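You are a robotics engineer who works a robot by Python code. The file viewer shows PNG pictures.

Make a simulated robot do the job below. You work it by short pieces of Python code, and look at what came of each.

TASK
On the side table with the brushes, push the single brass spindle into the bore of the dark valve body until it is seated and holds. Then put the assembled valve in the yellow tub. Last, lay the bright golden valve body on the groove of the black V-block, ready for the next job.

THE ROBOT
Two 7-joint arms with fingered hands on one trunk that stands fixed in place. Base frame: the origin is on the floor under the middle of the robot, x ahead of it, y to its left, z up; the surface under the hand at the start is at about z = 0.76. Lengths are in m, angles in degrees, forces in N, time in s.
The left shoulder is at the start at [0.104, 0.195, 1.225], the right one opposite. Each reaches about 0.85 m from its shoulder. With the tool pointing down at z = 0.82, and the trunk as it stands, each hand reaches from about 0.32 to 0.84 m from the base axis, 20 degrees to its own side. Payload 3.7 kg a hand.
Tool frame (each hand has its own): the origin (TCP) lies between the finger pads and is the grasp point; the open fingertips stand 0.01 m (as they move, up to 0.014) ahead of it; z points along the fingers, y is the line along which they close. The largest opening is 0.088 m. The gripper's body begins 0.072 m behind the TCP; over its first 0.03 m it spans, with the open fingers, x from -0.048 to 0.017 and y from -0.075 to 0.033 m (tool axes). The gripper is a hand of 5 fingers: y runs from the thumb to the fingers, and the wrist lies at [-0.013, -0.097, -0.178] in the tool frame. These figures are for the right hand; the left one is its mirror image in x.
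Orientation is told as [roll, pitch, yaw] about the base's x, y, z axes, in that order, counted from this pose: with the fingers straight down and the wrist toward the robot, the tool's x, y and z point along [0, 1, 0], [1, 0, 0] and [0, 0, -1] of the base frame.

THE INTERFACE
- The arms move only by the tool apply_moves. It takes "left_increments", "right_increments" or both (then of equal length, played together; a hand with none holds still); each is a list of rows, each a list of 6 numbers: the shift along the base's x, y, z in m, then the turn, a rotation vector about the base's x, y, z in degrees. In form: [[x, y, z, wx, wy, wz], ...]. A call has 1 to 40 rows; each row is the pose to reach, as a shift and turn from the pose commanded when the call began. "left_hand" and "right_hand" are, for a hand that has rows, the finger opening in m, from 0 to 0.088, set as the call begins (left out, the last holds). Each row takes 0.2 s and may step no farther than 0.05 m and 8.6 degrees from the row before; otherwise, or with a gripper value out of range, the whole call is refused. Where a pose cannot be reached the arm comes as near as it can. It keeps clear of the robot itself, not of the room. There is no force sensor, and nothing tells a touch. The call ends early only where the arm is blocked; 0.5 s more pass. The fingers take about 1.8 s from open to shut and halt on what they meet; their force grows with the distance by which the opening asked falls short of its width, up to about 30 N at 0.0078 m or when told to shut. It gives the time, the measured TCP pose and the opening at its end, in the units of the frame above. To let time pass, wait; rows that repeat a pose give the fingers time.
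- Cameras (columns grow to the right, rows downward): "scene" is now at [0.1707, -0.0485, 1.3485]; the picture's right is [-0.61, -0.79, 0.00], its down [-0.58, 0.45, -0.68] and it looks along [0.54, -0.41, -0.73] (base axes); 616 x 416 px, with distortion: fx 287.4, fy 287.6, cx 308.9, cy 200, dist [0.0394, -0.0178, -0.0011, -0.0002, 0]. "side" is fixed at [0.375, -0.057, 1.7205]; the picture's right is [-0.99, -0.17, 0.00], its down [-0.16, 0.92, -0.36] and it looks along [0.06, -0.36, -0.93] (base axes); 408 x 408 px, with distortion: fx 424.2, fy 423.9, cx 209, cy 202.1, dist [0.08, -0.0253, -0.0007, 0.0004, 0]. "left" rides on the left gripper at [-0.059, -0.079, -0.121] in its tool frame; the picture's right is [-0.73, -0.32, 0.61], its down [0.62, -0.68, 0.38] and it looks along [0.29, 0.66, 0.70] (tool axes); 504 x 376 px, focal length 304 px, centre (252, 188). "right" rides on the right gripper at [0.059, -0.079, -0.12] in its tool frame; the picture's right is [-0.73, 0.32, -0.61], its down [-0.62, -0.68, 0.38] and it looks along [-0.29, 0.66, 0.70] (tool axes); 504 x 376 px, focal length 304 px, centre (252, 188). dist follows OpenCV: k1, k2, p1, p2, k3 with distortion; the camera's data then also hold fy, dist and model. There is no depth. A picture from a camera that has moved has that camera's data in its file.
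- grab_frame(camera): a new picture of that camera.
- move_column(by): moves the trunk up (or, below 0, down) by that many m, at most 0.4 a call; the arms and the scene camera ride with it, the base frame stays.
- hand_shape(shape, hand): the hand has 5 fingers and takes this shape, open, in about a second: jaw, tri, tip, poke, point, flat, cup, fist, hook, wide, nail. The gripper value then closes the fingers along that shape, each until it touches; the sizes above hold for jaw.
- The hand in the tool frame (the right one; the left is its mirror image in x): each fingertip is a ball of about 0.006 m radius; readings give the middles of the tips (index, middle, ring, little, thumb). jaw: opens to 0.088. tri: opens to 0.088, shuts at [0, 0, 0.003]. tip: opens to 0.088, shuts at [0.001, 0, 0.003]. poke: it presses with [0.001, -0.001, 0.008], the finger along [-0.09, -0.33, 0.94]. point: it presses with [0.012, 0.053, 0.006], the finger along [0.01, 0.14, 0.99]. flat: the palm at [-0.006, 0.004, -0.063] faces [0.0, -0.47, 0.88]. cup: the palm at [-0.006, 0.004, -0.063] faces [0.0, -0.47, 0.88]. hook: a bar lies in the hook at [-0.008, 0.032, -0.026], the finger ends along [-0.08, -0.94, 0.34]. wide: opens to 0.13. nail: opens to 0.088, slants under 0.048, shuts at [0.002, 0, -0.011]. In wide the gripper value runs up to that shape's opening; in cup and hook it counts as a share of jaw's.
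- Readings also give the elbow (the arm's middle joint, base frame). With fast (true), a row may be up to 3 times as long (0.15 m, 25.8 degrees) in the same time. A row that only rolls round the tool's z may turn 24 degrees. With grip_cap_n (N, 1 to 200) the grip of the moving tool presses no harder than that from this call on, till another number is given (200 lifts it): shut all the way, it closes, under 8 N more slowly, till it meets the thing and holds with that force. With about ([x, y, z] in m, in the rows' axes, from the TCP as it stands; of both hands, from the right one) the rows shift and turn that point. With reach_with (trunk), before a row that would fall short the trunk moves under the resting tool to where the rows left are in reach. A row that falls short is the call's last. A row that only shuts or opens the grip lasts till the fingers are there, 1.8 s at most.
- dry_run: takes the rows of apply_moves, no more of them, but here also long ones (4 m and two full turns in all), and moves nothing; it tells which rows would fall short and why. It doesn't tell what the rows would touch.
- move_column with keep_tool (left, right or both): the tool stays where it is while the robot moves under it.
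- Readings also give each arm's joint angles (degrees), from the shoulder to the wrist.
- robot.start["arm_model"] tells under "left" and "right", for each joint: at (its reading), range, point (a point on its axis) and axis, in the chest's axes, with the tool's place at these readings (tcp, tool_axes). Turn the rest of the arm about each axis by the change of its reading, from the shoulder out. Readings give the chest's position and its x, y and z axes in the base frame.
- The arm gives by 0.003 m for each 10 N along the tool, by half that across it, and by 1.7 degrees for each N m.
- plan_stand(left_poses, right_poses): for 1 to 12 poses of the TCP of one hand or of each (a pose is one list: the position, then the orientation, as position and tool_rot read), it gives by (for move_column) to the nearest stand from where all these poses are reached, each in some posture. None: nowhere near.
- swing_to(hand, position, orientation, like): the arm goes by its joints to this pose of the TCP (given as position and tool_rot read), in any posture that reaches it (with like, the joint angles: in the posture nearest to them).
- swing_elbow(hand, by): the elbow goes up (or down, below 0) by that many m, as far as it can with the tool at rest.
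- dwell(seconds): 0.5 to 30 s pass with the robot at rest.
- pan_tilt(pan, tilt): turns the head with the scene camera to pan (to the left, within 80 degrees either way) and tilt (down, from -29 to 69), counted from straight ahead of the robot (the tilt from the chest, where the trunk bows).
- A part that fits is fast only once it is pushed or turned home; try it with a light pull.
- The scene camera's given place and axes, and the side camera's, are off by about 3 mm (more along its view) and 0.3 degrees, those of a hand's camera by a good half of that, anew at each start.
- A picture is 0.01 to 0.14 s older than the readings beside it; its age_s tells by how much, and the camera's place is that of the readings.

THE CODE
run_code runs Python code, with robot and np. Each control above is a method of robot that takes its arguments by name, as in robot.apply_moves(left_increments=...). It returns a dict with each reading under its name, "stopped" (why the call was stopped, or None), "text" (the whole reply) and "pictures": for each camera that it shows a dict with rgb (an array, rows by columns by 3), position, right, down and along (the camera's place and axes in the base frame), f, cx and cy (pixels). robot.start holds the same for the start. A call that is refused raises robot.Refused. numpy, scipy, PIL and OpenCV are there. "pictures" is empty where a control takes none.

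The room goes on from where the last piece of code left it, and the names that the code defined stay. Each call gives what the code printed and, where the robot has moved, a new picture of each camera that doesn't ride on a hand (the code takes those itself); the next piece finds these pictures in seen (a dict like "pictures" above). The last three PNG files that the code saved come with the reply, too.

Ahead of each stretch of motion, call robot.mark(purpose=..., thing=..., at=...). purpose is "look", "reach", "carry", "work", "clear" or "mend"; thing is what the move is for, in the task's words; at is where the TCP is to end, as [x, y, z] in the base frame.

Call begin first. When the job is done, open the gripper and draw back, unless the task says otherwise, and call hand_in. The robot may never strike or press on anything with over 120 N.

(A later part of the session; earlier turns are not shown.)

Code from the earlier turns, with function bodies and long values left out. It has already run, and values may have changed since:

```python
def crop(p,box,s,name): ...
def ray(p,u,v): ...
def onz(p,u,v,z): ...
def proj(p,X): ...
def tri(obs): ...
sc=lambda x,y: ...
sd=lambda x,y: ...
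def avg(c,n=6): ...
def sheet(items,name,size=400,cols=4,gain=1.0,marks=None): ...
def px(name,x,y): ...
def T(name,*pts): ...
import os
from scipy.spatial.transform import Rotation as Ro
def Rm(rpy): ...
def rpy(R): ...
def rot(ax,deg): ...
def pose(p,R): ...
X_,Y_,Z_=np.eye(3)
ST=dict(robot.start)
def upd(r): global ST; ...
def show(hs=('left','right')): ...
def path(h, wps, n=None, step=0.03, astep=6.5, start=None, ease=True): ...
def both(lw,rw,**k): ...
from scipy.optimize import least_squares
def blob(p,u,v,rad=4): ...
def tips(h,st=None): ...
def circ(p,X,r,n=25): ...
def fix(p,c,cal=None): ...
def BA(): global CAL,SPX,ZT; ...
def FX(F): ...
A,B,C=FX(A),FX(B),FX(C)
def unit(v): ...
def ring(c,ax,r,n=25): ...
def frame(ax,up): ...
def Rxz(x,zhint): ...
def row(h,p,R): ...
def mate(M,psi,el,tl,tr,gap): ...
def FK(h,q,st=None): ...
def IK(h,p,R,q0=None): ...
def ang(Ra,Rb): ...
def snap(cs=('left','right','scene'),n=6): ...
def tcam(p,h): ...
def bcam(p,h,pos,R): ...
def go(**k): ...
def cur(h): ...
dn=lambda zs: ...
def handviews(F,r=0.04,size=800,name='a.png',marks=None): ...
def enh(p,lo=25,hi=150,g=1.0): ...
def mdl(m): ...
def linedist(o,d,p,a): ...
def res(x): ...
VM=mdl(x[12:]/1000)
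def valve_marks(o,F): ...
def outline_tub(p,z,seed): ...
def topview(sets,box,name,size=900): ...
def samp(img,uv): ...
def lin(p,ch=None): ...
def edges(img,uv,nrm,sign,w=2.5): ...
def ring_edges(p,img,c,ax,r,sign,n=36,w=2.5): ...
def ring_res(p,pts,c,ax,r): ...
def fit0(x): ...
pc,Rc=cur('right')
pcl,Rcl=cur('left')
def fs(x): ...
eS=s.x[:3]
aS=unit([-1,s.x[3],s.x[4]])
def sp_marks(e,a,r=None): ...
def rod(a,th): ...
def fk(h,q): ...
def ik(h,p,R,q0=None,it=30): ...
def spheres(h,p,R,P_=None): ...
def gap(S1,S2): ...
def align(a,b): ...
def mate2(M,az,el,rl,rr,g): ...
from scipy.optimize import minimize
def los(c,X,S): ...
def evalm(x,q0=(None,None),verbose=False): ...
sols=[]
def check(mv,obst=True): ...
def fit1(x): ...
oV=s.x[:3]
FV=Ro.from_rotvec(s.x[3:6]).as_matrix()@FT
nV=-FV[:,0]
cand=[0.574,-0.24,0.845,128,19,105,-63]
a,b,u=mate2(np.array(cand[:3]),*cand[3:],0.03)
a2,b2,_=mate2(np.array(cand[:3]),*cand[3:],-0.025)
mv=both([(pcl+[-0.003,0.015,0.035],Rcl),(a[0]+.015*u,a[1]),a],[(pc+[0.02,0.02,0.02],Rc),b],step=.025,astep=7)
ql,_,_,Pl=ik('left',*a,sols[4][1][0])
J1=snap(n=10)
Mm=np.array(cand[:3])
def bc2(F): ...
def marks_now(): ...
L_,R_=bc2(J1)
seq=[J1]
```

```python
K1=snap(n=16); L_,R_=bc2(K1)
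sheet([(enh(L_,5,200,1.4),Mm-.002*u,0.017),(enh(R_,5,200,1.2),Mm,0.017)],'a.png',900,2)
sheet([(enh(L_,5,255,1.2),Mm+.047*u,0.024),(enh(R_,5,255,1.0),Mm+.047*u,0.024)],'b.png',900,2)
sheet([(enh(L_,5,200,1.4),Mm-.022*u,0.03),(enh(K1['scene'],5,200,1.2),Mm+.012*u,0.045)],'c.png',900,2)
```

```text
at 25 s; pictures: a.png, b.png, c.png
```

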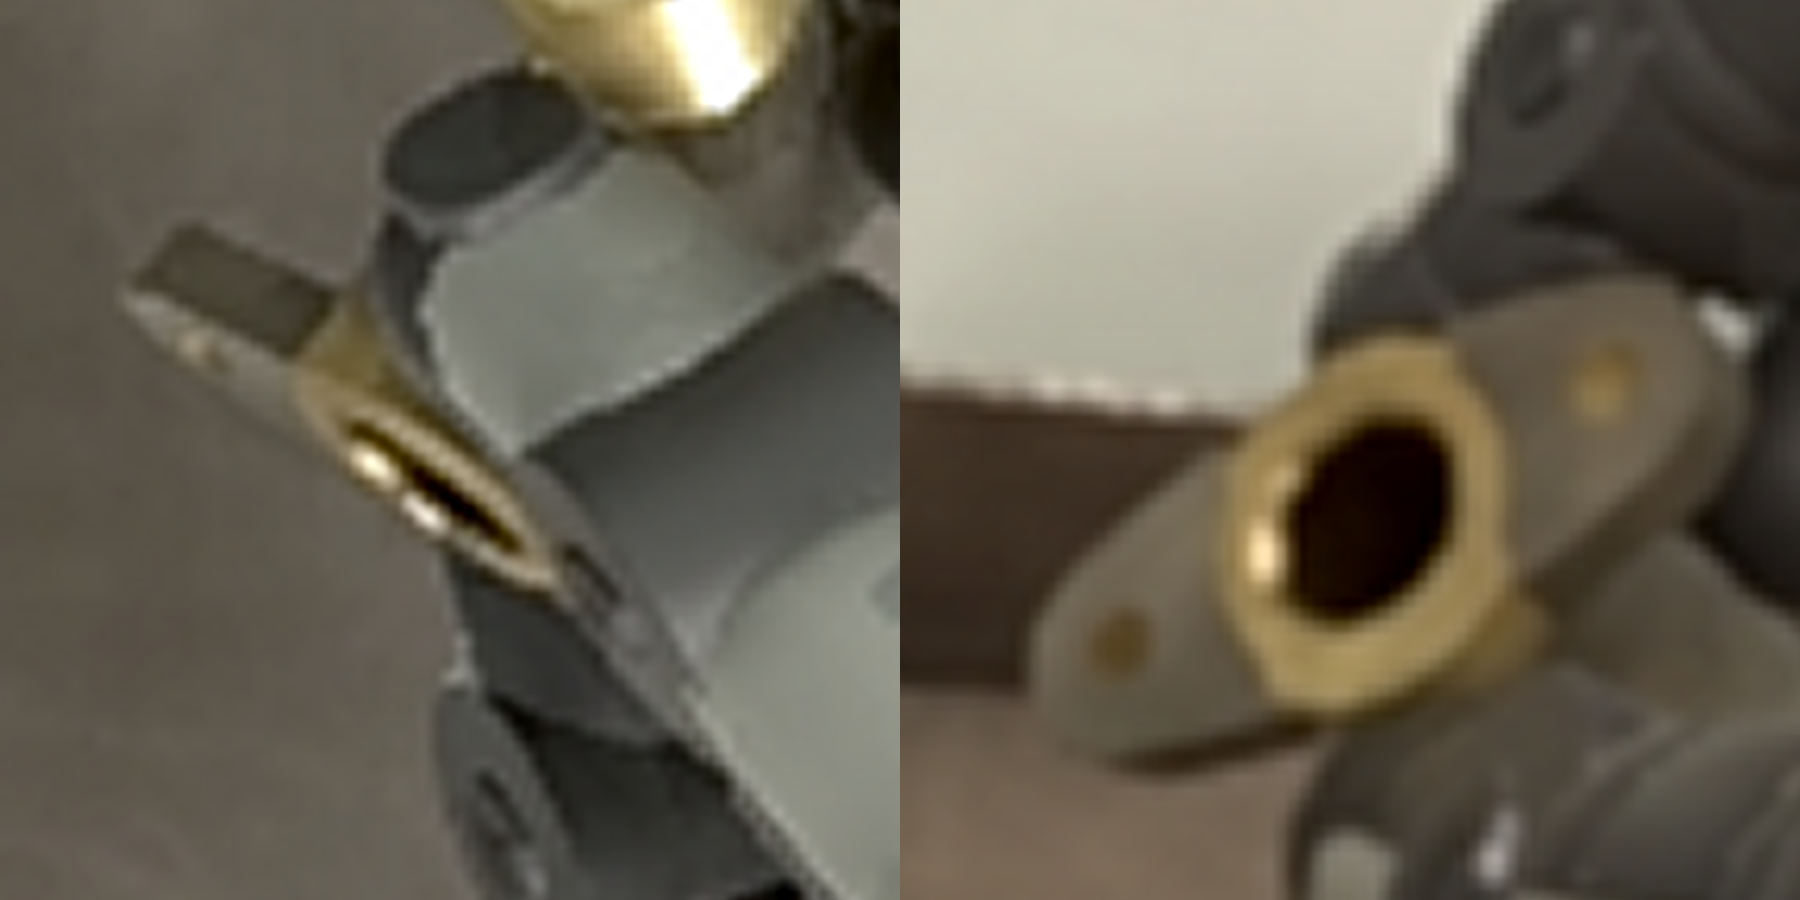

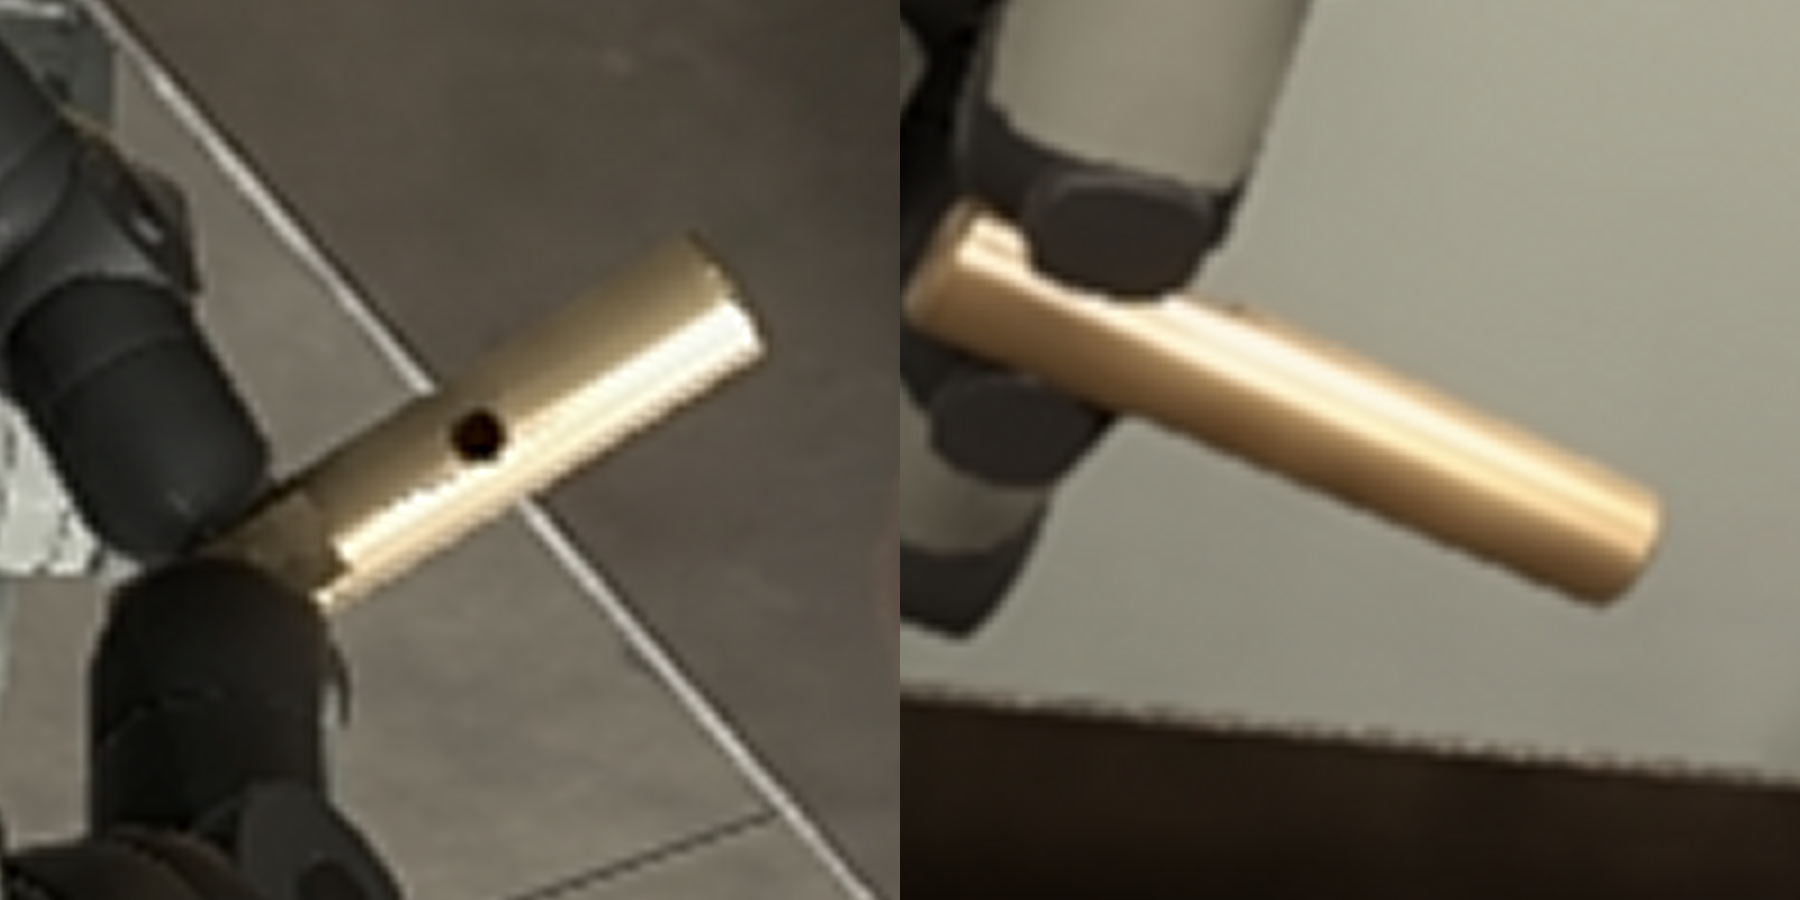

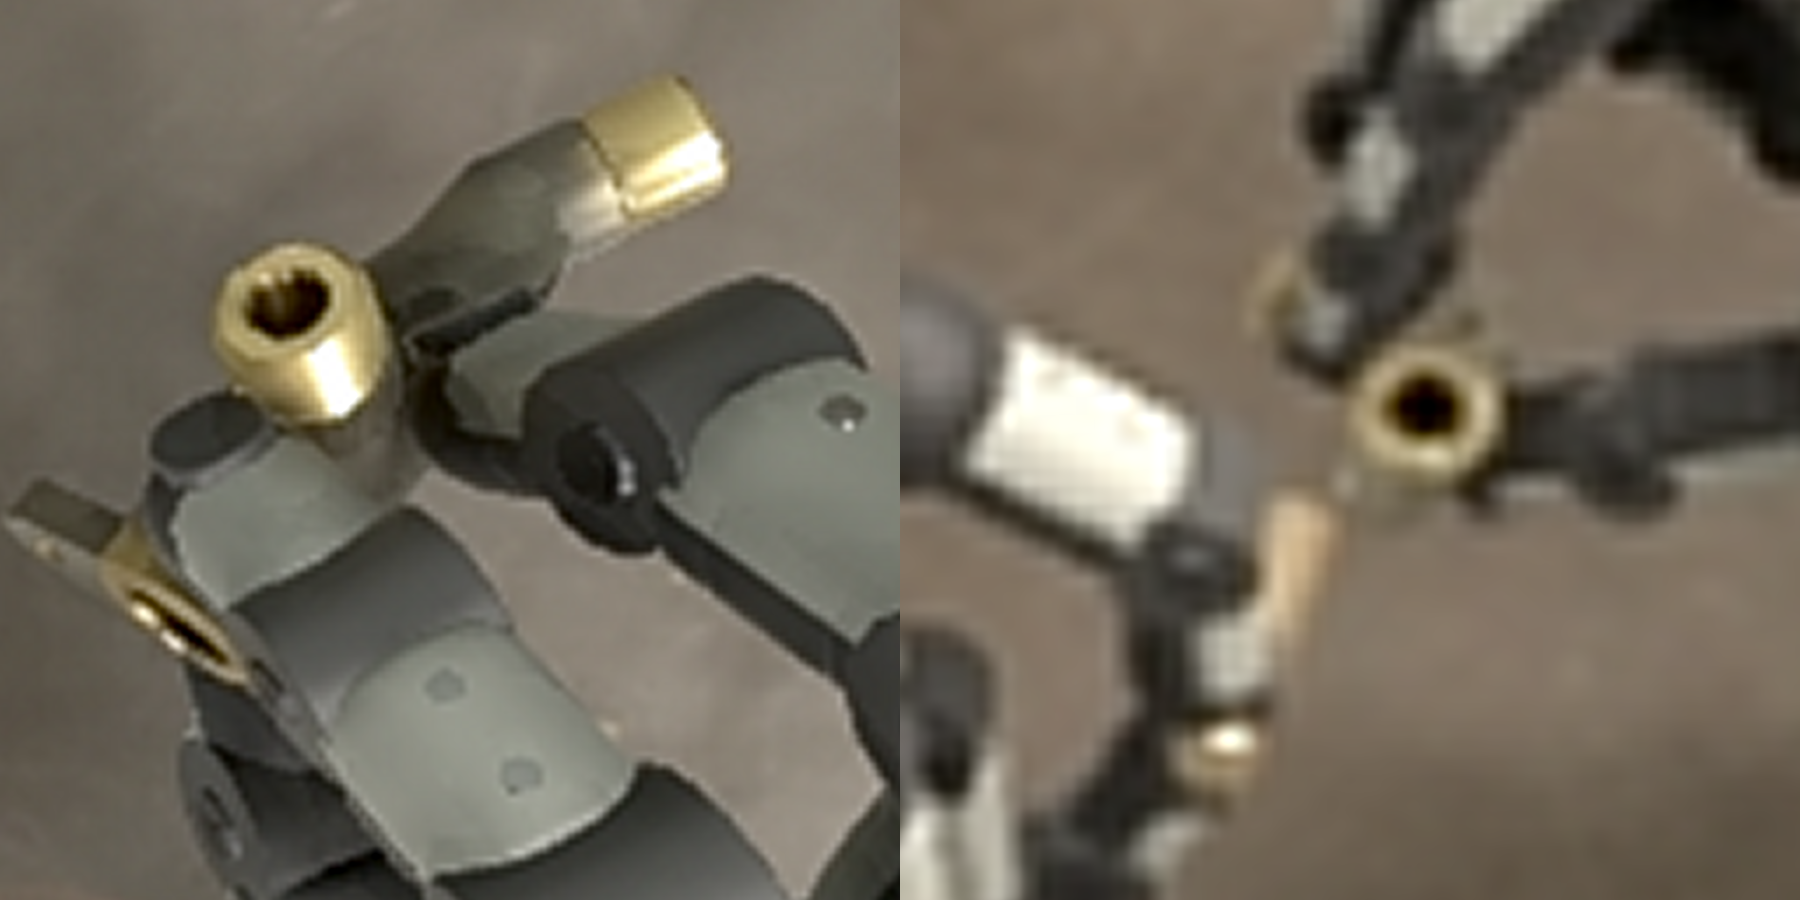

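```python
def Q(name,pts): return np.array([px(name,*q)[1:] for q in pts])
dat=dict(
 L=dict(earB=Q('a.png',[(200,348)])[0],outer=Q('a.png',[(298,385),(360,385),(430,420),(500,485),(555,578),(520,585),(450,548),(370,487),(310,425)]),noz=Q('c.png',[(655,150)])[0],
        sil=Q('b.png',[(300,472),(690,235),(335,612),(765,352)]),tip=Q('b.png',[(730,290)])[0]),
 R=dict(earB=Q('a.png',[(1120,645)])[0],earT=Q('a.png',[(1607,383)])[0],outer=Q('a.png',[(1400,335),(1320,368),(1250,440),(1222,530),(1240,640),(1330,712),(1420,690),(1490,610),(1508,490),(1480,390)]),
        sil=Q('b.png',[(1250,310),(1650,490),(1130,415),(1590,605)]),tip=Q('b.png',[(1625,550)])[0],rear=Q('b.png',[(940,262)])[0]))
def sil_edges(p,e,a,r,ts,ch,w=2.0):
    out=[]
    X=e-np.outer(ts,a); d=X-p['position']; n=np.cross(d,a); n/=np.linalg.norm(n,axis=1)[:,None]
    for s in(1,-1):
        uv=proj(p,X+s*r*n); nr=uv-proj(p,X); nr/=np.linalg.norm(nr,axis=1)[:,None]
        q,g,ok=edges(lin(p,ch),uv,nr,-1,w); out.append(q[ok])
    return np.vstack(out)
def shiftcam(p,dt,dr,about):
    q=dict(p); Rr=Ro.from_rotvec(dr).as_matrix(); q['position']=about+Rr@(p['position']-about)+dt
    for k in('right','down','along'): q[k]=Rr@p[k]
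    return q
def joint(dat,L_,R_,o0,F0,e0,a0,fixed=None):
    b1=unit(np.cross(a0,Z_));b2=np.cross(a0,b1)
    def un(x):
        return dict(o=o0+x[:3]/1e3,F=Ro.from_rotvec(x[3:6],degrees=True).as_matrix()@F0,e=e0+x[6:9]/1e3,a=unit(a0+np.radians(x[9])*b1+np.radians(x[10])*b2),
                    R=shiftcam(R_,x[11:14]/1e3,np.radians(x[14:17]),o0),ro=x[17]/1e3,ear=x[18]/1e3,rs=x[19]/1e3,ls=x[20]/1e3,dt=x[11:17])
    def res(x):
        m=un(x); r=[]; o,F=m['o'],m['F']
        for k,p in(('L',L_),('R',m['R'])):
            d=dat[k]
            for n,X,w in(('earB',o-F[:,2]*m['ear'],1),('earT',o+F[:,2]*m['ear'],1),('bore',o,1),('noz',o+F@VM['noz'],.25),('port',o+F@VM.get('pend',VM['port']),.25),('tip',m['e'],.7),('rear',m['e']-m['ls']*m['a'],.5),('hole',m['e'],0)):
                if n in d: r+=list((proj(p,X)[0]-d[n])*w)
            if 'outer' in d: r+=list(ring_res(p,d['outer'],o,F[:,0],m['ro'])*.6)
            w=2/np.sqrt(len(d['sil']))*1.5
            for uv in d['sil']: r.append((linedist(*ray(p,*uv),m['e'],m['a'])-m['rs'])*2000*w)
        r+=list(x[11:14]*.3)+list(x[14:17]*1.0)
        if fixed is not None: r+=list((x[17:21]-fixed)*5)
        else: r+=list((x[17:21]-[7.3,12.3,3.7,38.5])*.1)
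        return np.array(r)
    s=least_squares(res,np.r_[np.zeros(17),7.3,12.3,3.7,38.5]); m=un(s.x); m['x']=s.x
    m['sd']=np.sqrt(np.diag(np.linalg.inv(s.jac.T@s.jac)))*np.sqrt(max(np.mean(s.fun**2)*1.5,.04)); m['rms']=np.sqrt(np.mean(s.fun**2)); return m
def report(m):
    d=m['e']-m['o']; loc=d@m['F']*1000
    print('rms %.2f'%m['rms'],'tip in valve frame mm',loc.round(2),'spindle dir in valve frame deg',np.degrees(m['a']@m['F'])[1:].round(1),'dims',m['x'][17:].round(2),'cam',m['dt'].round(2),'sd rot',m['sd'][3:6].round(1),m['sd'][9:11].round(1))
pc,Rc=cur('right');pl_,Rl_=cur('left')
m=joint(dat,L_,R_,pc+Rc@oV,Rc@FV,pl_+Rl_@eS,Rl_@aS); report(m)
dat['L']['sil']=sil_edges(L_,m['e'],m['a'],m['rs'],np.linspace(.002,.022,14),[1,0,-.6])
dat['R']['sil']=sil_edges(m['R'],m['e'],m['a'],m['rs'],np.linspace(.002,.022,14),[1,0,-1])
m=joint(dat,L_,R_,pc+Rc@oV,Rc@FV,pl_+Rl_@eS,Rl_@aS); report(m)
print('n in right tool',-m['F'][:,0]@Rc,(m['o']-pc)@Rc,'spindle in left',(m['e']-pl_)@Rl_,m['a']@Rl_)
def mm(m): return valve_marks(m['o'],m['F'])+sp_marks(m['e'],m['a'],m['rs'])+[(np.array([m['o']-.04*m['F'][:,0],m['o']+.04*m['F'][:,0]]),'white')]
sheet([(enh(L_,5,200,1.3),Mm+.005*u,0.052),(enh(m['R'],5,220,1.2),Mm+.02*u,0.045)],'a2.png',900,2,marks=mm(m))
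sheet([(enh(K1['scene'],5,200,1.2),Mm+.012*u,0.045)],'c2.png',700,1,marks=mm(m))
```

```text
rms 0.35 tip in valve frame mm [-29.57  11.54  -6.18] spindle dir in valve frame deg [-6.4 17.9] dims [ 6.98 10.99  3.63 37.25] cam [ 0.33 -0.5  -0.79  0.16  0.25 -0.06] sd rot [0.8 1.  0.9] [0.5 0.4]
rms 0.30 tip in valve frame mm [-29.49  11.8   -6.15] spindle dir in valve frame deg [-5.5 17.4] dims [ 6.97 10.99  3.55 37.36] cam [ 0.4  -0.44 -0.73  0.13  0.24 -0.07] sd rot [0.7 0.9 0.8] [0.7 0.5]
n in right tool [ 0.8552 -0.2842 -0.4335] [ 0.0112 -0.0066 -0.001 ] spindle in left [-0.0342 -0.003  -0.0017] [-0.9848 -0.0067  0.1735]
at 25 s; pictures: a2.png, c2.png
```

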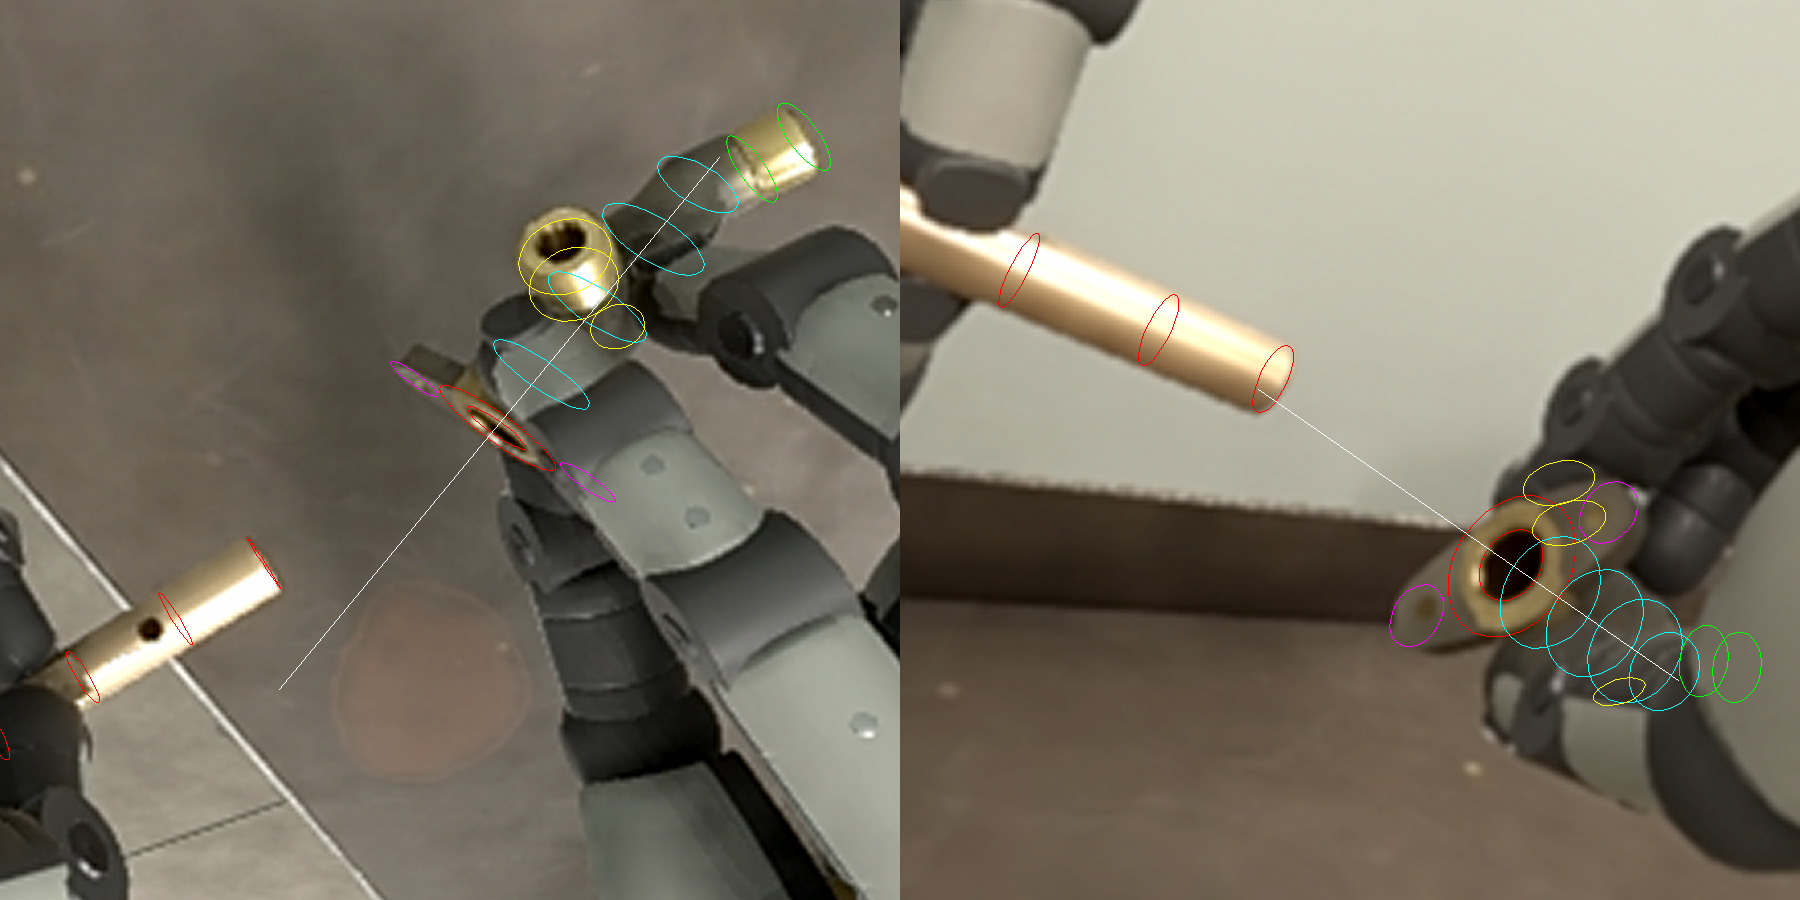

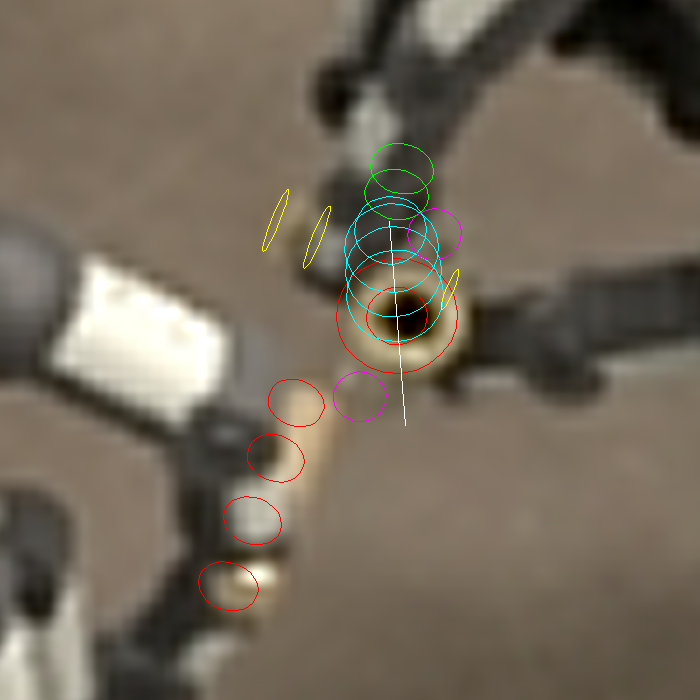

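```python
def store(m):
    global oV,FV,nV,eS,aS,pc,Rc,pcl,Rcl
    pc,Rc=cur('right');pcl,Rcl=cur('left')
    oV=(m['o']-pc)@Rc; FV=Rc.T@m['F']; nV=-FV[:,0]; eS=(m['e']-pcl)@Rcl; aS=m['a']@Rcl
store(m); DIM=m['x'][17:21].copy(); VM['earT']=np.array([0,0,m['ear']]);VM['earB']=-VM['earT']
un_=-m['F'][:,0]; az0=np.degrees(np.arctan2(un_[1],un_[0])); el0=np.degrees(np.arcsin(un_[2])); print(m['o'],az0,el0)
for rl,rr in((0,0),(10,0),(20,0),(-10,0),(10,-10)):
    evalm(np.r_[m['o']*100,np.array([az0,el0,rl,rr])/3],(None,None),True)
x0=np.r_[m['o']*100,np.array([az0,el0,5,0])/3]
s=minimize(lambda x:evalm(x)+2*np.linalg.norm(x[:3]-x0[:3]),x0,method='Nelder-Mead',options=dict(maxfev=500,initial_simplex=np.vstack([x0,x0+np.eye(7)*1.5]))); evalm(s.x,(None,None),True)
```

```text
[ 0.5727 -0.2422  0.8428] 147.30889181485819 28.59099302690433
73 [ 0.573 -0.242  0.843] [147.  29.   0.   0.] turn 19 0 marg 13 21 gap 0.009 low 0.822 vis 0.004 0.019 sep 118 [100. -10. -84.  54. 106. -87. 135.] [ 41.  84. -52. 123. 107.  19. -17.]
41 [ 0.573 -0.242  0.843] [147.  29.  10.   0.] turn 21 0 marg 17 21 gap 0.014 low 0.815 vis 0.007 0.021 sep 128 [ 96.  -6. -80.  58. 108. -83. 136.] [ 41.  84. -52. 123. 107.  19. -17.]
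46 [ 0.573 -0.242  0.843] [147.  29.  20.   0.] turn 27 0 marg 20 21 gap 0.019 low 0.807 vis 0.01 0.022 sep 138 [ 91.  -3. -76.  60. 111. -78. 135.] [ 41.  84. -52. 123. 107.  19. -17.]
118 [ 0.573 -0.242  0.843] [147.  29. -10.   0.] turn 21 0 marg 8 21 gap 0.006 low 0.825 vis 0.001 0.016 sep 108 [104. -15. -89.  50. 105. -91. 134.] [ 41.  84. -52. 123. 107.  19. -17.]
39 [ 0.573 -0.242  0.843] [147.  29.  10. -10.] turn 21 10 marg 17 22 gap 0.019 low 0.815 vis 0.01 0.022 sep 138 [ 96.  -6. -80.  58. 108. -83. 136.] [ 37.  82. -53. 122.  99.  31.  -8.]
35 [ 0.573 -0.242  0.843] [146.  27.  16.  -3.] turn 23 3 marg 19 21 gap 0.018 low 0.81 vis 0.01 0.022 sep 137 [ 93.  -4. -77.  59. 110. -80. 134.] [ 40.  84. -52. 123. 107.  24. -18.]
at 25 s; pictures: none, as the robot has not moved
```

```python
def left_target(m,g,roll=0,off=(0,0)):
    F=m['F']; u=-F[:,0]; pl_,Rl_=cur('left'); dR=rot(u,roll)@align(m['a'],-u)
    tip=m['o']+g*u+F[:,1]*off[0]+F[:,2]*off[1]
    return tip-dR@(m['e']-pl_),dR@Rl_
t1=left_target(m,0.018,12); t2=left_target(m,0.005,12); t3=left_target(m,-0.024,12)
rows=path('left',[t1,t2],step=.007,astep=4)
check(dict(left_increments=rows+[row('left',*t3)]))
robot.mark(purpose='carry',thing='brass spindle to the bore of the dark valve body',at=[float(v) for v in t2[0]])
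go(left_increments=rows); show(); print(np.array(ST['right_fingertips'])[[0,1,4]].ravel())
def predict():
    pc,Rc=cur('right');pl_,Rl_=cur('left')
    return dict(o=pc+Rc@oV,F=Rc@FV,e=pl_+Rl_@eS,a=Rl_@aS,rs=DIM[2]/1e3)
def mm2(m): return [(ring(m['o'],m['F'][:,0],r),'red') for r in(.0038,.007)]+[(m['o']+s*m['F'][:,2]*DIM[1]/1e3,'magenta') for s in(1,-1)]+[(m['o']+m['F']@VM['noz'],'lime')]+[(r_,'cyan') for r_,c in sp_marks(m['e'],m['a'],m['rs'])]
K2=snap(n=16); L_,R_=bc2(K2); m0=predict(); dtc=m['dt'].copy()
Rs_=shiftcam(R_,dtc[:3]/1e3,np.radians(dtc[3:]),m0['o']); u=-m0['F'][:,0]
sheet([(enh(L_,5,220,1.3),m0['o']+.002*u,0.05),(enh(Rs_,5,240,1.2),m0['o']+.015*u,0.036)],'b.png',900,2,marks=mm2(m0))
sheet([(enh(L_,5,220,1.4),m0['o']+.003*u,0.017),(enh(R_,5,240,1.2),m0['o']+.003*u,0.017)],'a.png',900,2)
```

```text
rows 11 gap [ 0.054  0.052  0.049  0.046  0.043  0.041  0.038  0.033  0.029  0.028
 -0.   ] low [0.8124 0.8287] [ 96.  -6. -81.  57. 111. -81. 135.] [ 41.  84. -52. 123. 107.  19. -17.]
['every row is in reach']
t 27.8 stopped None
left [0.5396, -0.2287, 0.8585] [63.2, 59.7, 128.0] 0.0 nail J [93.3, -1.1, -76.9, 68.5, 106.5, -81.6, 141.5] elb [0.4943, 0.1575, 0.9848]
right [0.5823, -0.2506, 0.8422] [27.3, -35.0, 6.8] 0.0093 tri J [40.7, 84.5, -52.0, 122.9, 106.9, 20.0, -17.4] elb [0.217, -0.5258, 1.0696]
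[ 0.009   0.0054  0.0028 -0.0066  0.01    0.0019 -0.0006 -0.0137  0.0017]
at 28 s; pictures: scene, side, b.png, a.png
```

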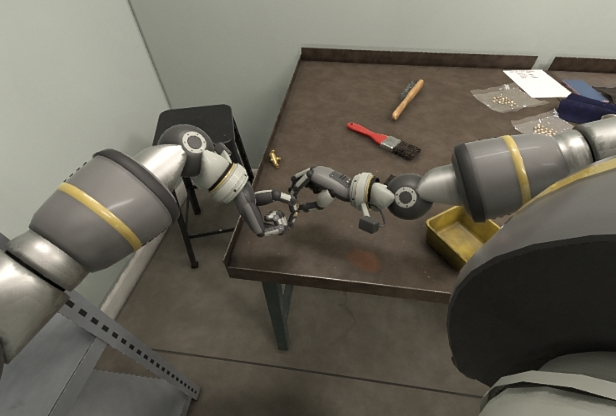

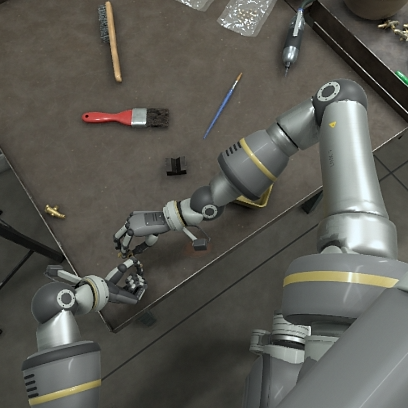

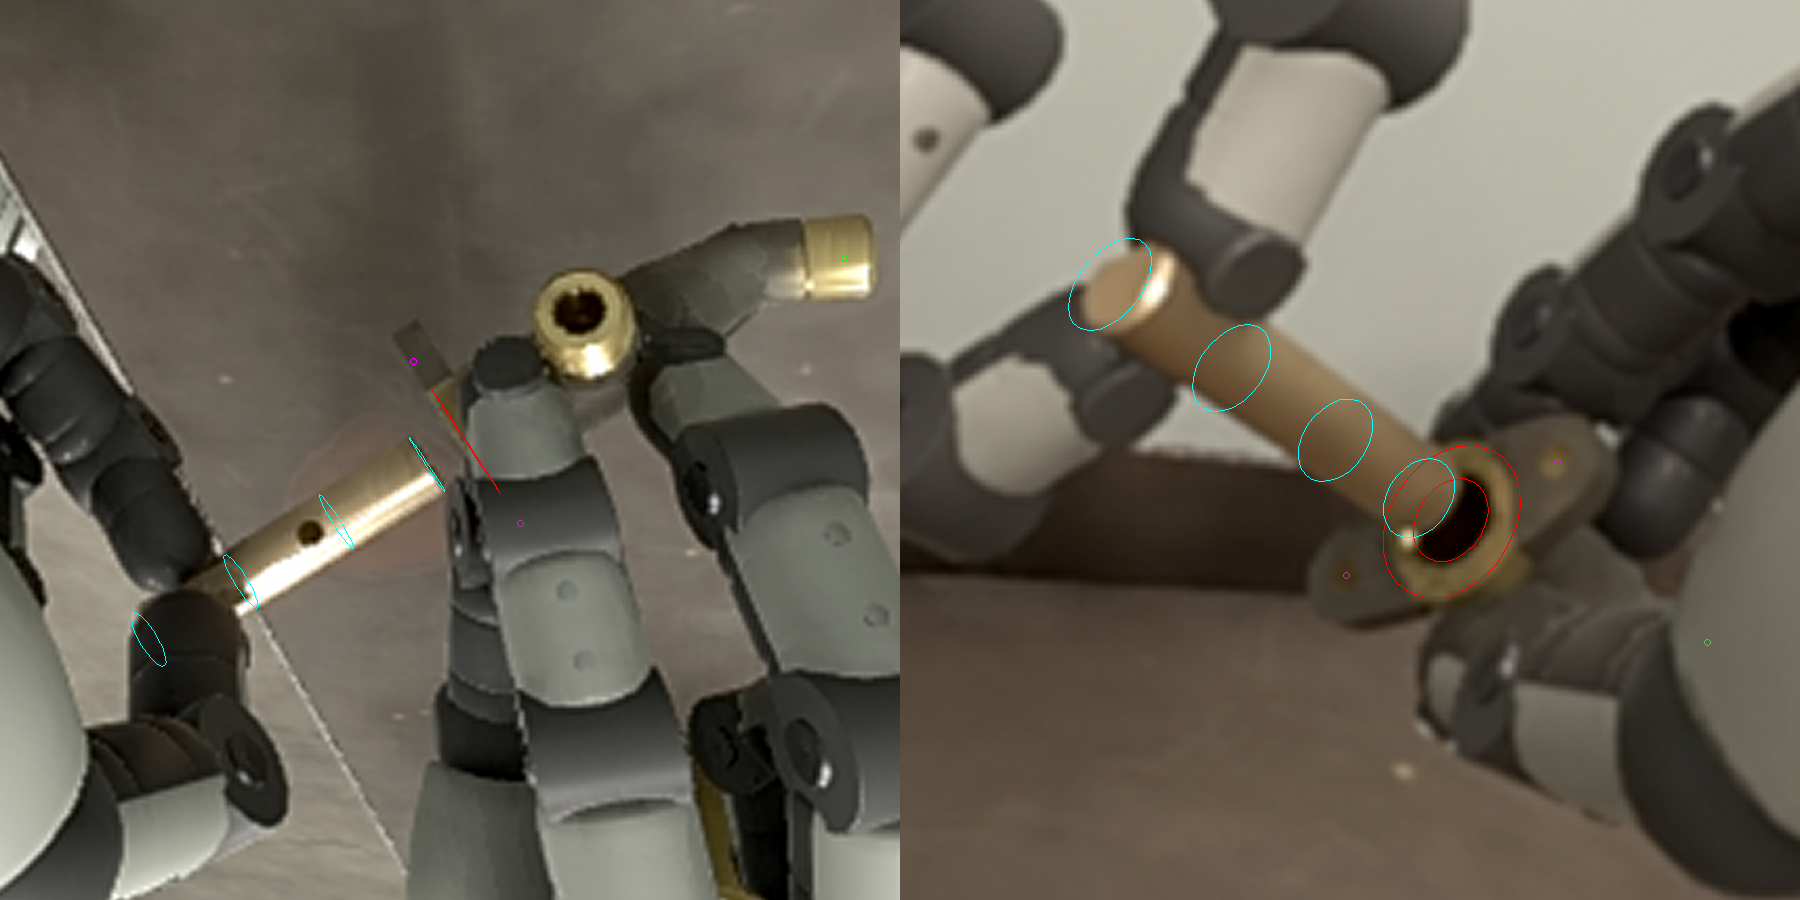

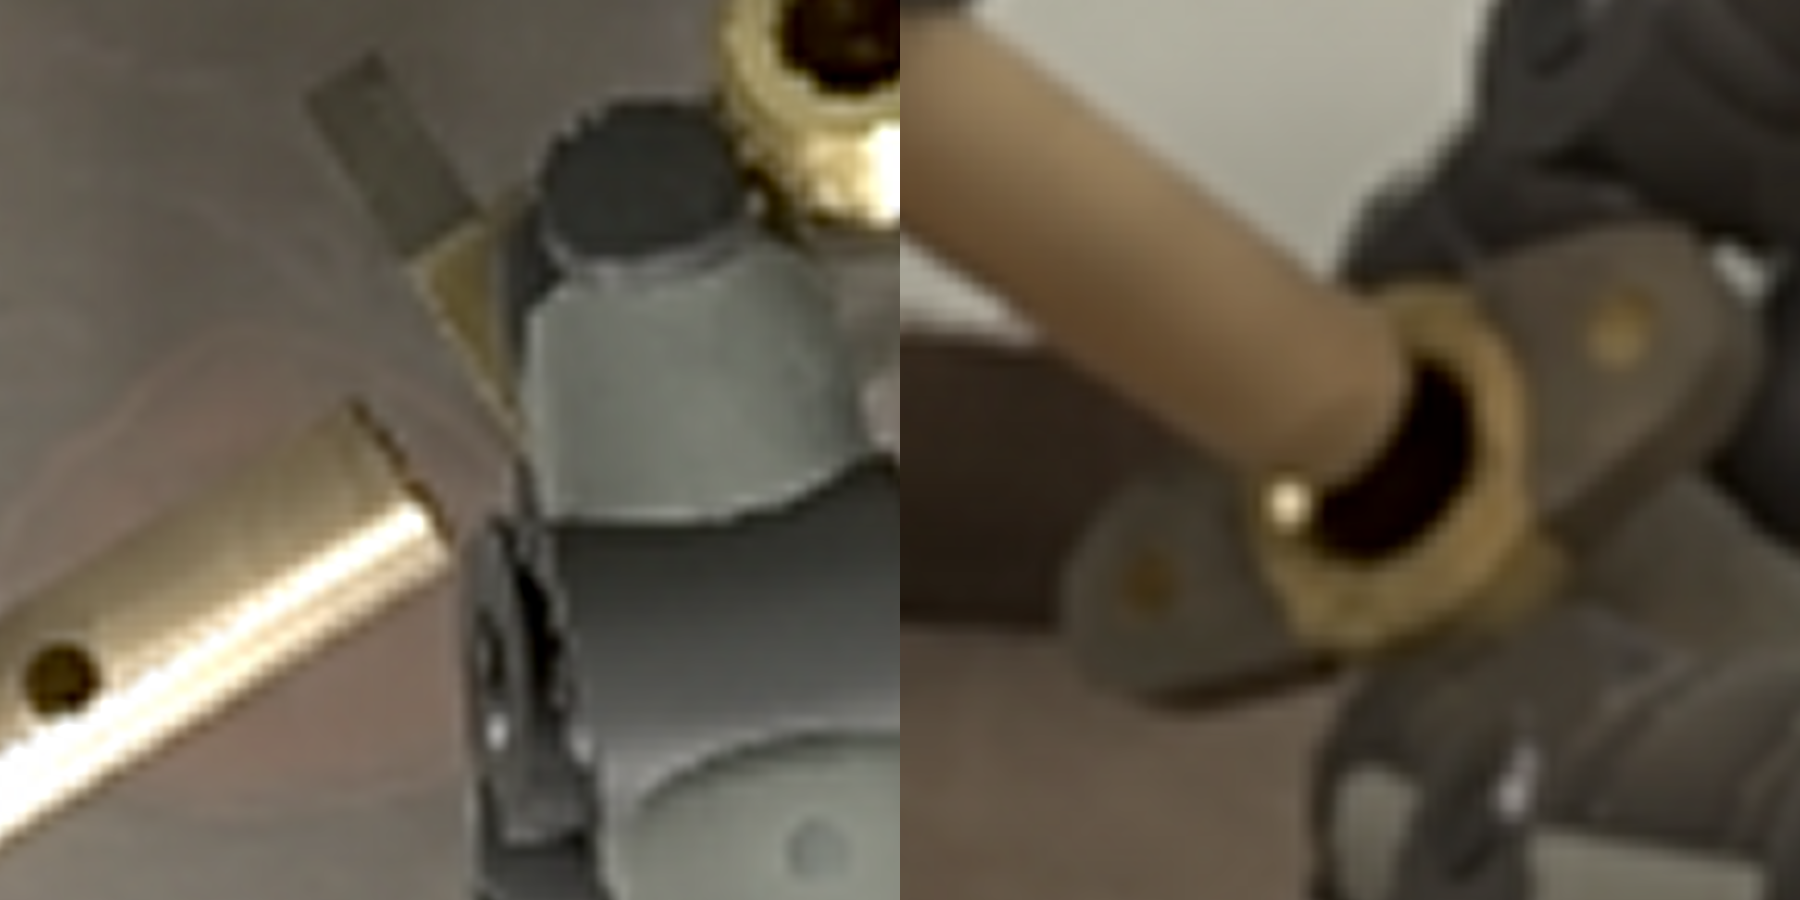

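```python
L1,R1=bcam(K1['left'],'left',pcl,Rcl),bcam(K1['right'],'right',pc,Rc)
d1=dat
d1['L']['earside']=np.array([[0,0]]*0)
sheet([(enh(L1,5,200,1.4),Mm-.002*mate2(Mm,*cand[3:],0)[2],0.017)],'t1.png',900,2)
sheet([(L1,Mm-.022*mate2(Mm,*cand[3:],0)[2],0.03)],'t2.png',900,2)
d1['L']['earside']=Q('t1.png',[(128,285),(182,228)]); d1['L']['port']=Q('t2.png',[(287,300)])[0]
os.remove('t1.png');os.remove('t2.png')
d2=dict(L=dict(earside=Q('a.png',[(305,95),(378,55)]),face=Q('a.png',[(305,100),(360,182),(412,268),(470,365),(518,447)]),port=Q('b.png',[(577,313)])[0],noz=Q('b.png',[(838,257)])[0],tip=Q('a.png',[(403,472)])[0],
               sil=sil_edges(L_,m0['e'],m0['a'],m0['rs'],np.linspace(.002,.022,14),[1,0,-.6])),
        R=dict(earB=Q('a.png',[(1148,580)])[0],earT=Q('a.png',[(1618,330)])[0],sil=Q('a.png',[(1000,32),(1150,148),(1310,275),(910,250),(1030,328),(1150,405),(1250,462)]),
               tiparc=Q('a.png',[(1400,345),(1402,400),(1375,450),(1330,482)]),rear=Q('b.png',[(1122,287)])[0]))
def joint2(frames,o0,F0,verbose=True):
    # valve fixed in the right camera's frame; each frame has its own spindle pose and left camera shift
    nF=len(frames)
    def un(x):
        o=o0+x[:3]/1e3; F=Ro.from_rotvec(x[3:6],degrees=True).as_matrix()@F0
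        g=dict(ro=x[6]/1e3,ear=x[7]/1e3,rs=x[8]/1e3,ls=x[9]/1e3,re=x[10]/1e3,noz=x[11:14]/1e3,port=x[14:17]/1e3); ms=[]
        for k,(d,Lc,Rc_,e0,a0) in enumerate(frames):
            y=x[17+11*k:28+11*k]; b1=unit(np.cross(a0,Z_));b2=np.cross(a0,b1)
            ms.append(dict(g,o=o,F=F,e=e0+y[:3]/1e3,a=unit(a0+np.radians(y[3])*b1+np.radians(y[4])*b2),L=shiftcam(Lc,y[5:8]/1e3,np.radians(y[8:11]),o0),R=Rc_,dt=y[5:11],x=np.r_[np.zeros(17),x[6:17]]))
        return ms
    pri=np.array([7,11,3.65,37.4,3.6,42.5,.7,5.2,15,18,0])
    def res(x):
        ms=un(x); r=[]
        for m,fr in zip(ms,frames):
            o,F=m['o'],m['F']
            for k in'LR':
                p=m[k]; d=fr[0][k]
                for n,X,w in(('earB',o-F[:,2]*m['ear'],1),('earT',o+F[:,2]*m['ear'],1),('noz',o+F@m['noz'],.7),('port',o+F@m['port'],1),('tip',m['e'],.7),('rear',m['e']-m['ls']*m['a'],.4)):
                    if n in d: r+=list((proj(p,X)[0]-d[n])*w)
                if 'outer' in d: r+=list(ring_res(p,d['outer'],o,F[:,0],m['ro'])*.6)
                if 'tiparc' in d: r+=list(ring_res(p,d['tiparc'],m['e']-.0003*m['a'],m['a'],m['rs']-.0001)*.5)
                for uv in d.get('earside',[]): r.append((linedist(*ray(p,*uv),o-F[:,2]*m['ear'],F[:,0])-m['re'])*2000*.8)
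                for uv in d.get('face',[]):
                    c,dd=ray(p,*uv); X=c+dd*((o-c)@dd); r.append(((X-o)@F[:,0]+abs(dd@F[:,0])*.005)*2000*.7)
                w=3/np.sqrt(len(d['sil']))
                for uv in d['sil']: r.append((linedist(*ray(p,*uv),m['e'],m['a'])-m['rs'])*2000*w)
            r+=list(m['dt'][:3]*.2)+list(m['dt'][3:]*.7)
        for k in range(1,nF): r+=list((ms[k]['dt']-ms[k-1]['dt'])*[.4,.4,.4,1,1,1])
        r+=list((x[6:17]-pri)*[.3,.3,.3,.3,.3,.3,.4,.3,.3,.3,.3])
        return np.array(r)
    s=least_squares(res,np.r_[np.zeros(6),pri,np.zeros(11*nF)]); ms=un(s.x); cov=np.linalg.inv(s.jac.T@s.jac)*max(np.mean(s.fun**2)*1.5,.04)
    def outp(x): m=un(x)[-1]; return np.r_[(m['e']-m['o'])@m['F']*1000,np.degrees(m['a']@m['F'])[1:]]
    Jo=np.array([(outp(s.x+1e-3*e)-outp(s.x))/1e-3 for e in np.eye(len(s.x))]).T
    print('rms %.2f'%np.sqrt(np.mean(s.fun**2)),'tip mm, dir deg',outp(s.x).round(2),'sd',np.sqrt(np.diag(Jo@cov@Jo.T)).round(2),'dims',s.x[6:17].round(1),'cam',[m['dt'].round(2) for m in ms])
    return ms
FRS=[(d1,L1,R1,m['e'],m['a']),(d2,L_,R_,m0['e'],m0['a'])]
ms=joint2(FRS,m['o'],m['F']); m2=ms[-1]; VM['noz']=m2['noz']
sheet([(enh(m2['L'],5,220,1.4),m0['o']+.003*u,0.024),(enh(R_,5,240,1.2),m0['o']+.008*u,0.024)],'a2.png',900,2,marks=mm2(m2)+[(ring(m2['o']-m2['F'][:,2]*m2['ear'],u,m2['re']),'magenta'),(np.array([m2['e']-.04*m2['a'],m2['e']+.03*m2['a']]),'white')])
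```

```text
rms 0.28 tip mm, dir deg [-4.5   0.19  0.55  0.92 -0.92] sd [0.24 0.24 0.17 1.06 0.68] dims [ 6.9 10.8  3.5 37.1  3.7 42.8  0.6  4.6 16.  18.8  0.3] cam [array([-1.41,  0.12,  1.57, -0.07, -0.3 ,  0.1 ]), array([-0.57,  0.12,  1.85, -0.05, -0.11,  0.06])]
at 28 s; pictures: a2.png
```

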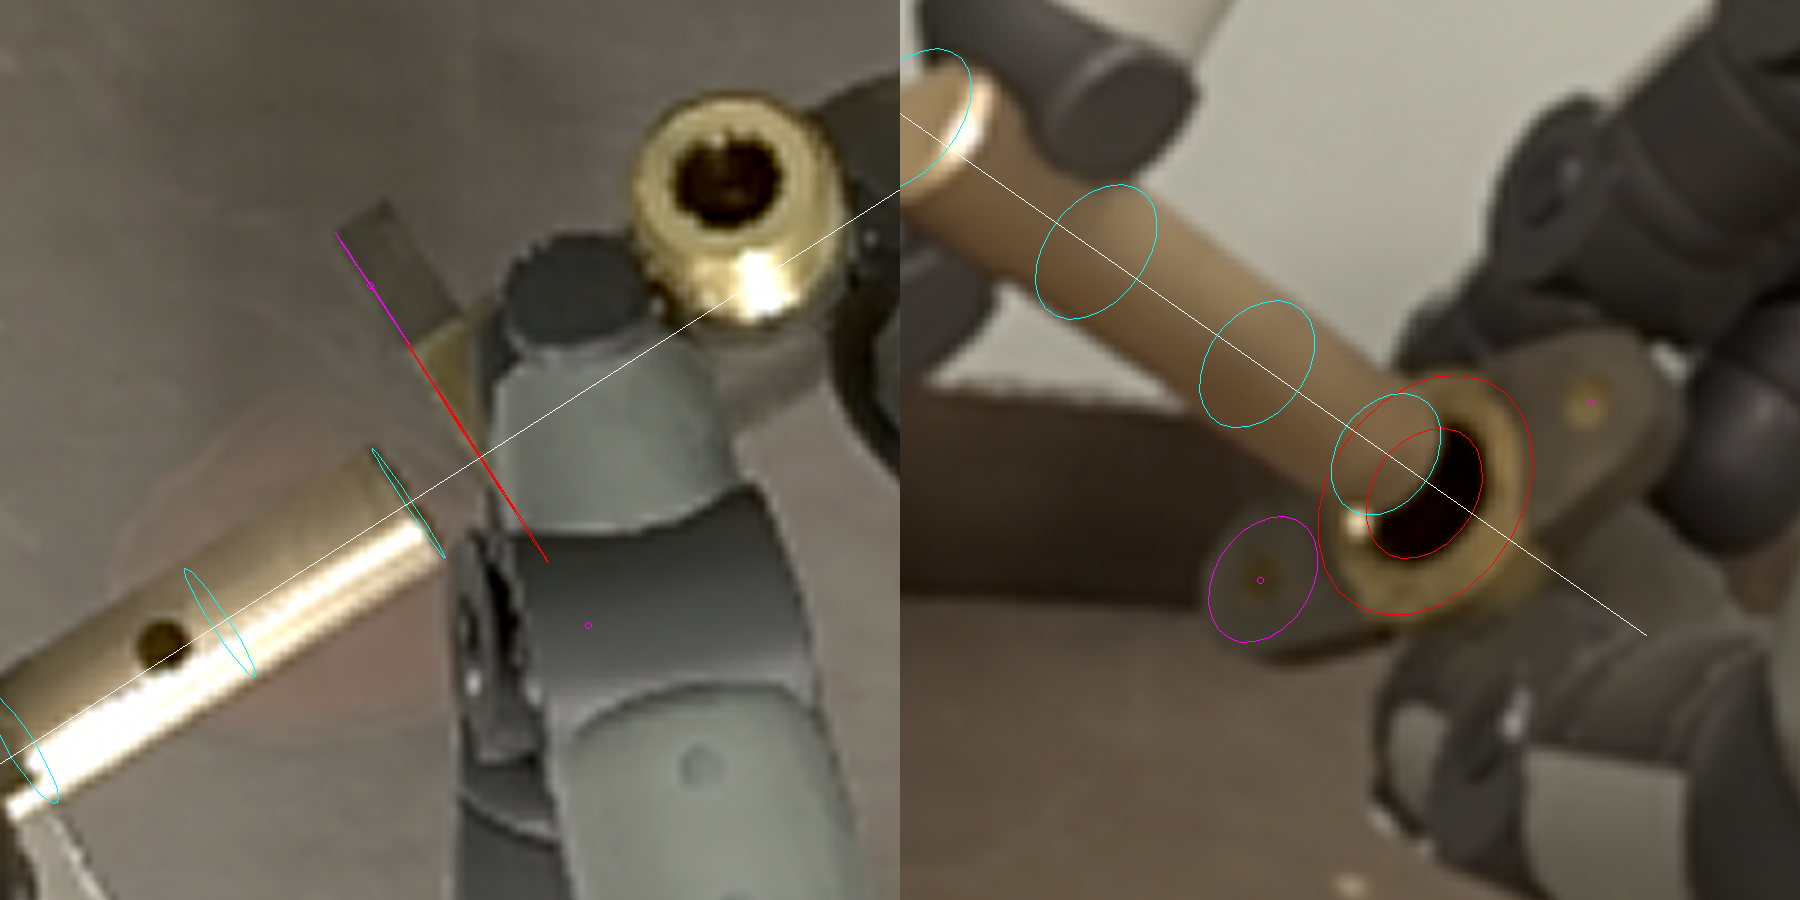

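```python
store(m2); DIM=np.array([m2['ro'],m2['ear'],m2['rs'],m2['ls']])*1e3
rows=[row('left',*left_target(m2,g/1000)) for g in(3.2,2,1,0,-1.5,-3,-4.5,-6)]
robot.mark(purpose='work',thing='brass spindle into the bore of the dark valve body',at=[float(v) for v in left_target(m2,-.02)[0]])
go(left_increments=rows); show(); print(np.array(ST['right_fingertips'])[[0,1,4]].ravel(),np.array(ST['left_fingertips'])[[0,4]].ravel())
dtL=m2['dt'].copy()
def look(n=10,name='a.png',r=0.034):
    global L_,R_,m0,Ls_,KK
    KK=snap(n=n); L_,R_=bc2(KK); m0=predict(); u=-m0['F'][:,0]
    Ls_=shiftcam(L_,dtL[:3]/1e3,np.radians(dtL[3:]),m0['o'])
    sheet([(enh(Ls_,5,220,1.4),m0['o']+.002*u,r*1.25),(enh(R_,5,240,1.3),m0['o']+.008*u,r*.8)],name,900,2,marks=mm2(m0))
look()
```

```text
t 29.9 stopped None
left [0.5463, -0.234, 0.853] [64.0, 60.3, 127.8] 0.0 nail J [97.1, -2.3, -83.2, 64.2, 113.4, -78.5, 136.3] elb [0.4984, 0.1535, 1.0037]
right [0.5827, -0.2517, 0.8403] [27.2, -34.9, 6.6] 0.0076 tri J [40.7, 84.3, -52.0, 122.7, 106.9, 20.0, -17.5] elb [0.2187, -0.5236, 1.0682]
[ 0.0081  0.0053  0.0033 -0.0065  0.0105  0.0022 -0.0024 -0.0108  0.0017] [-0.0032  0.0048 -0.0105 -0.0017 -0.0077 -0.0107]
at 30 s; pictures: scene, side, a.png
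```

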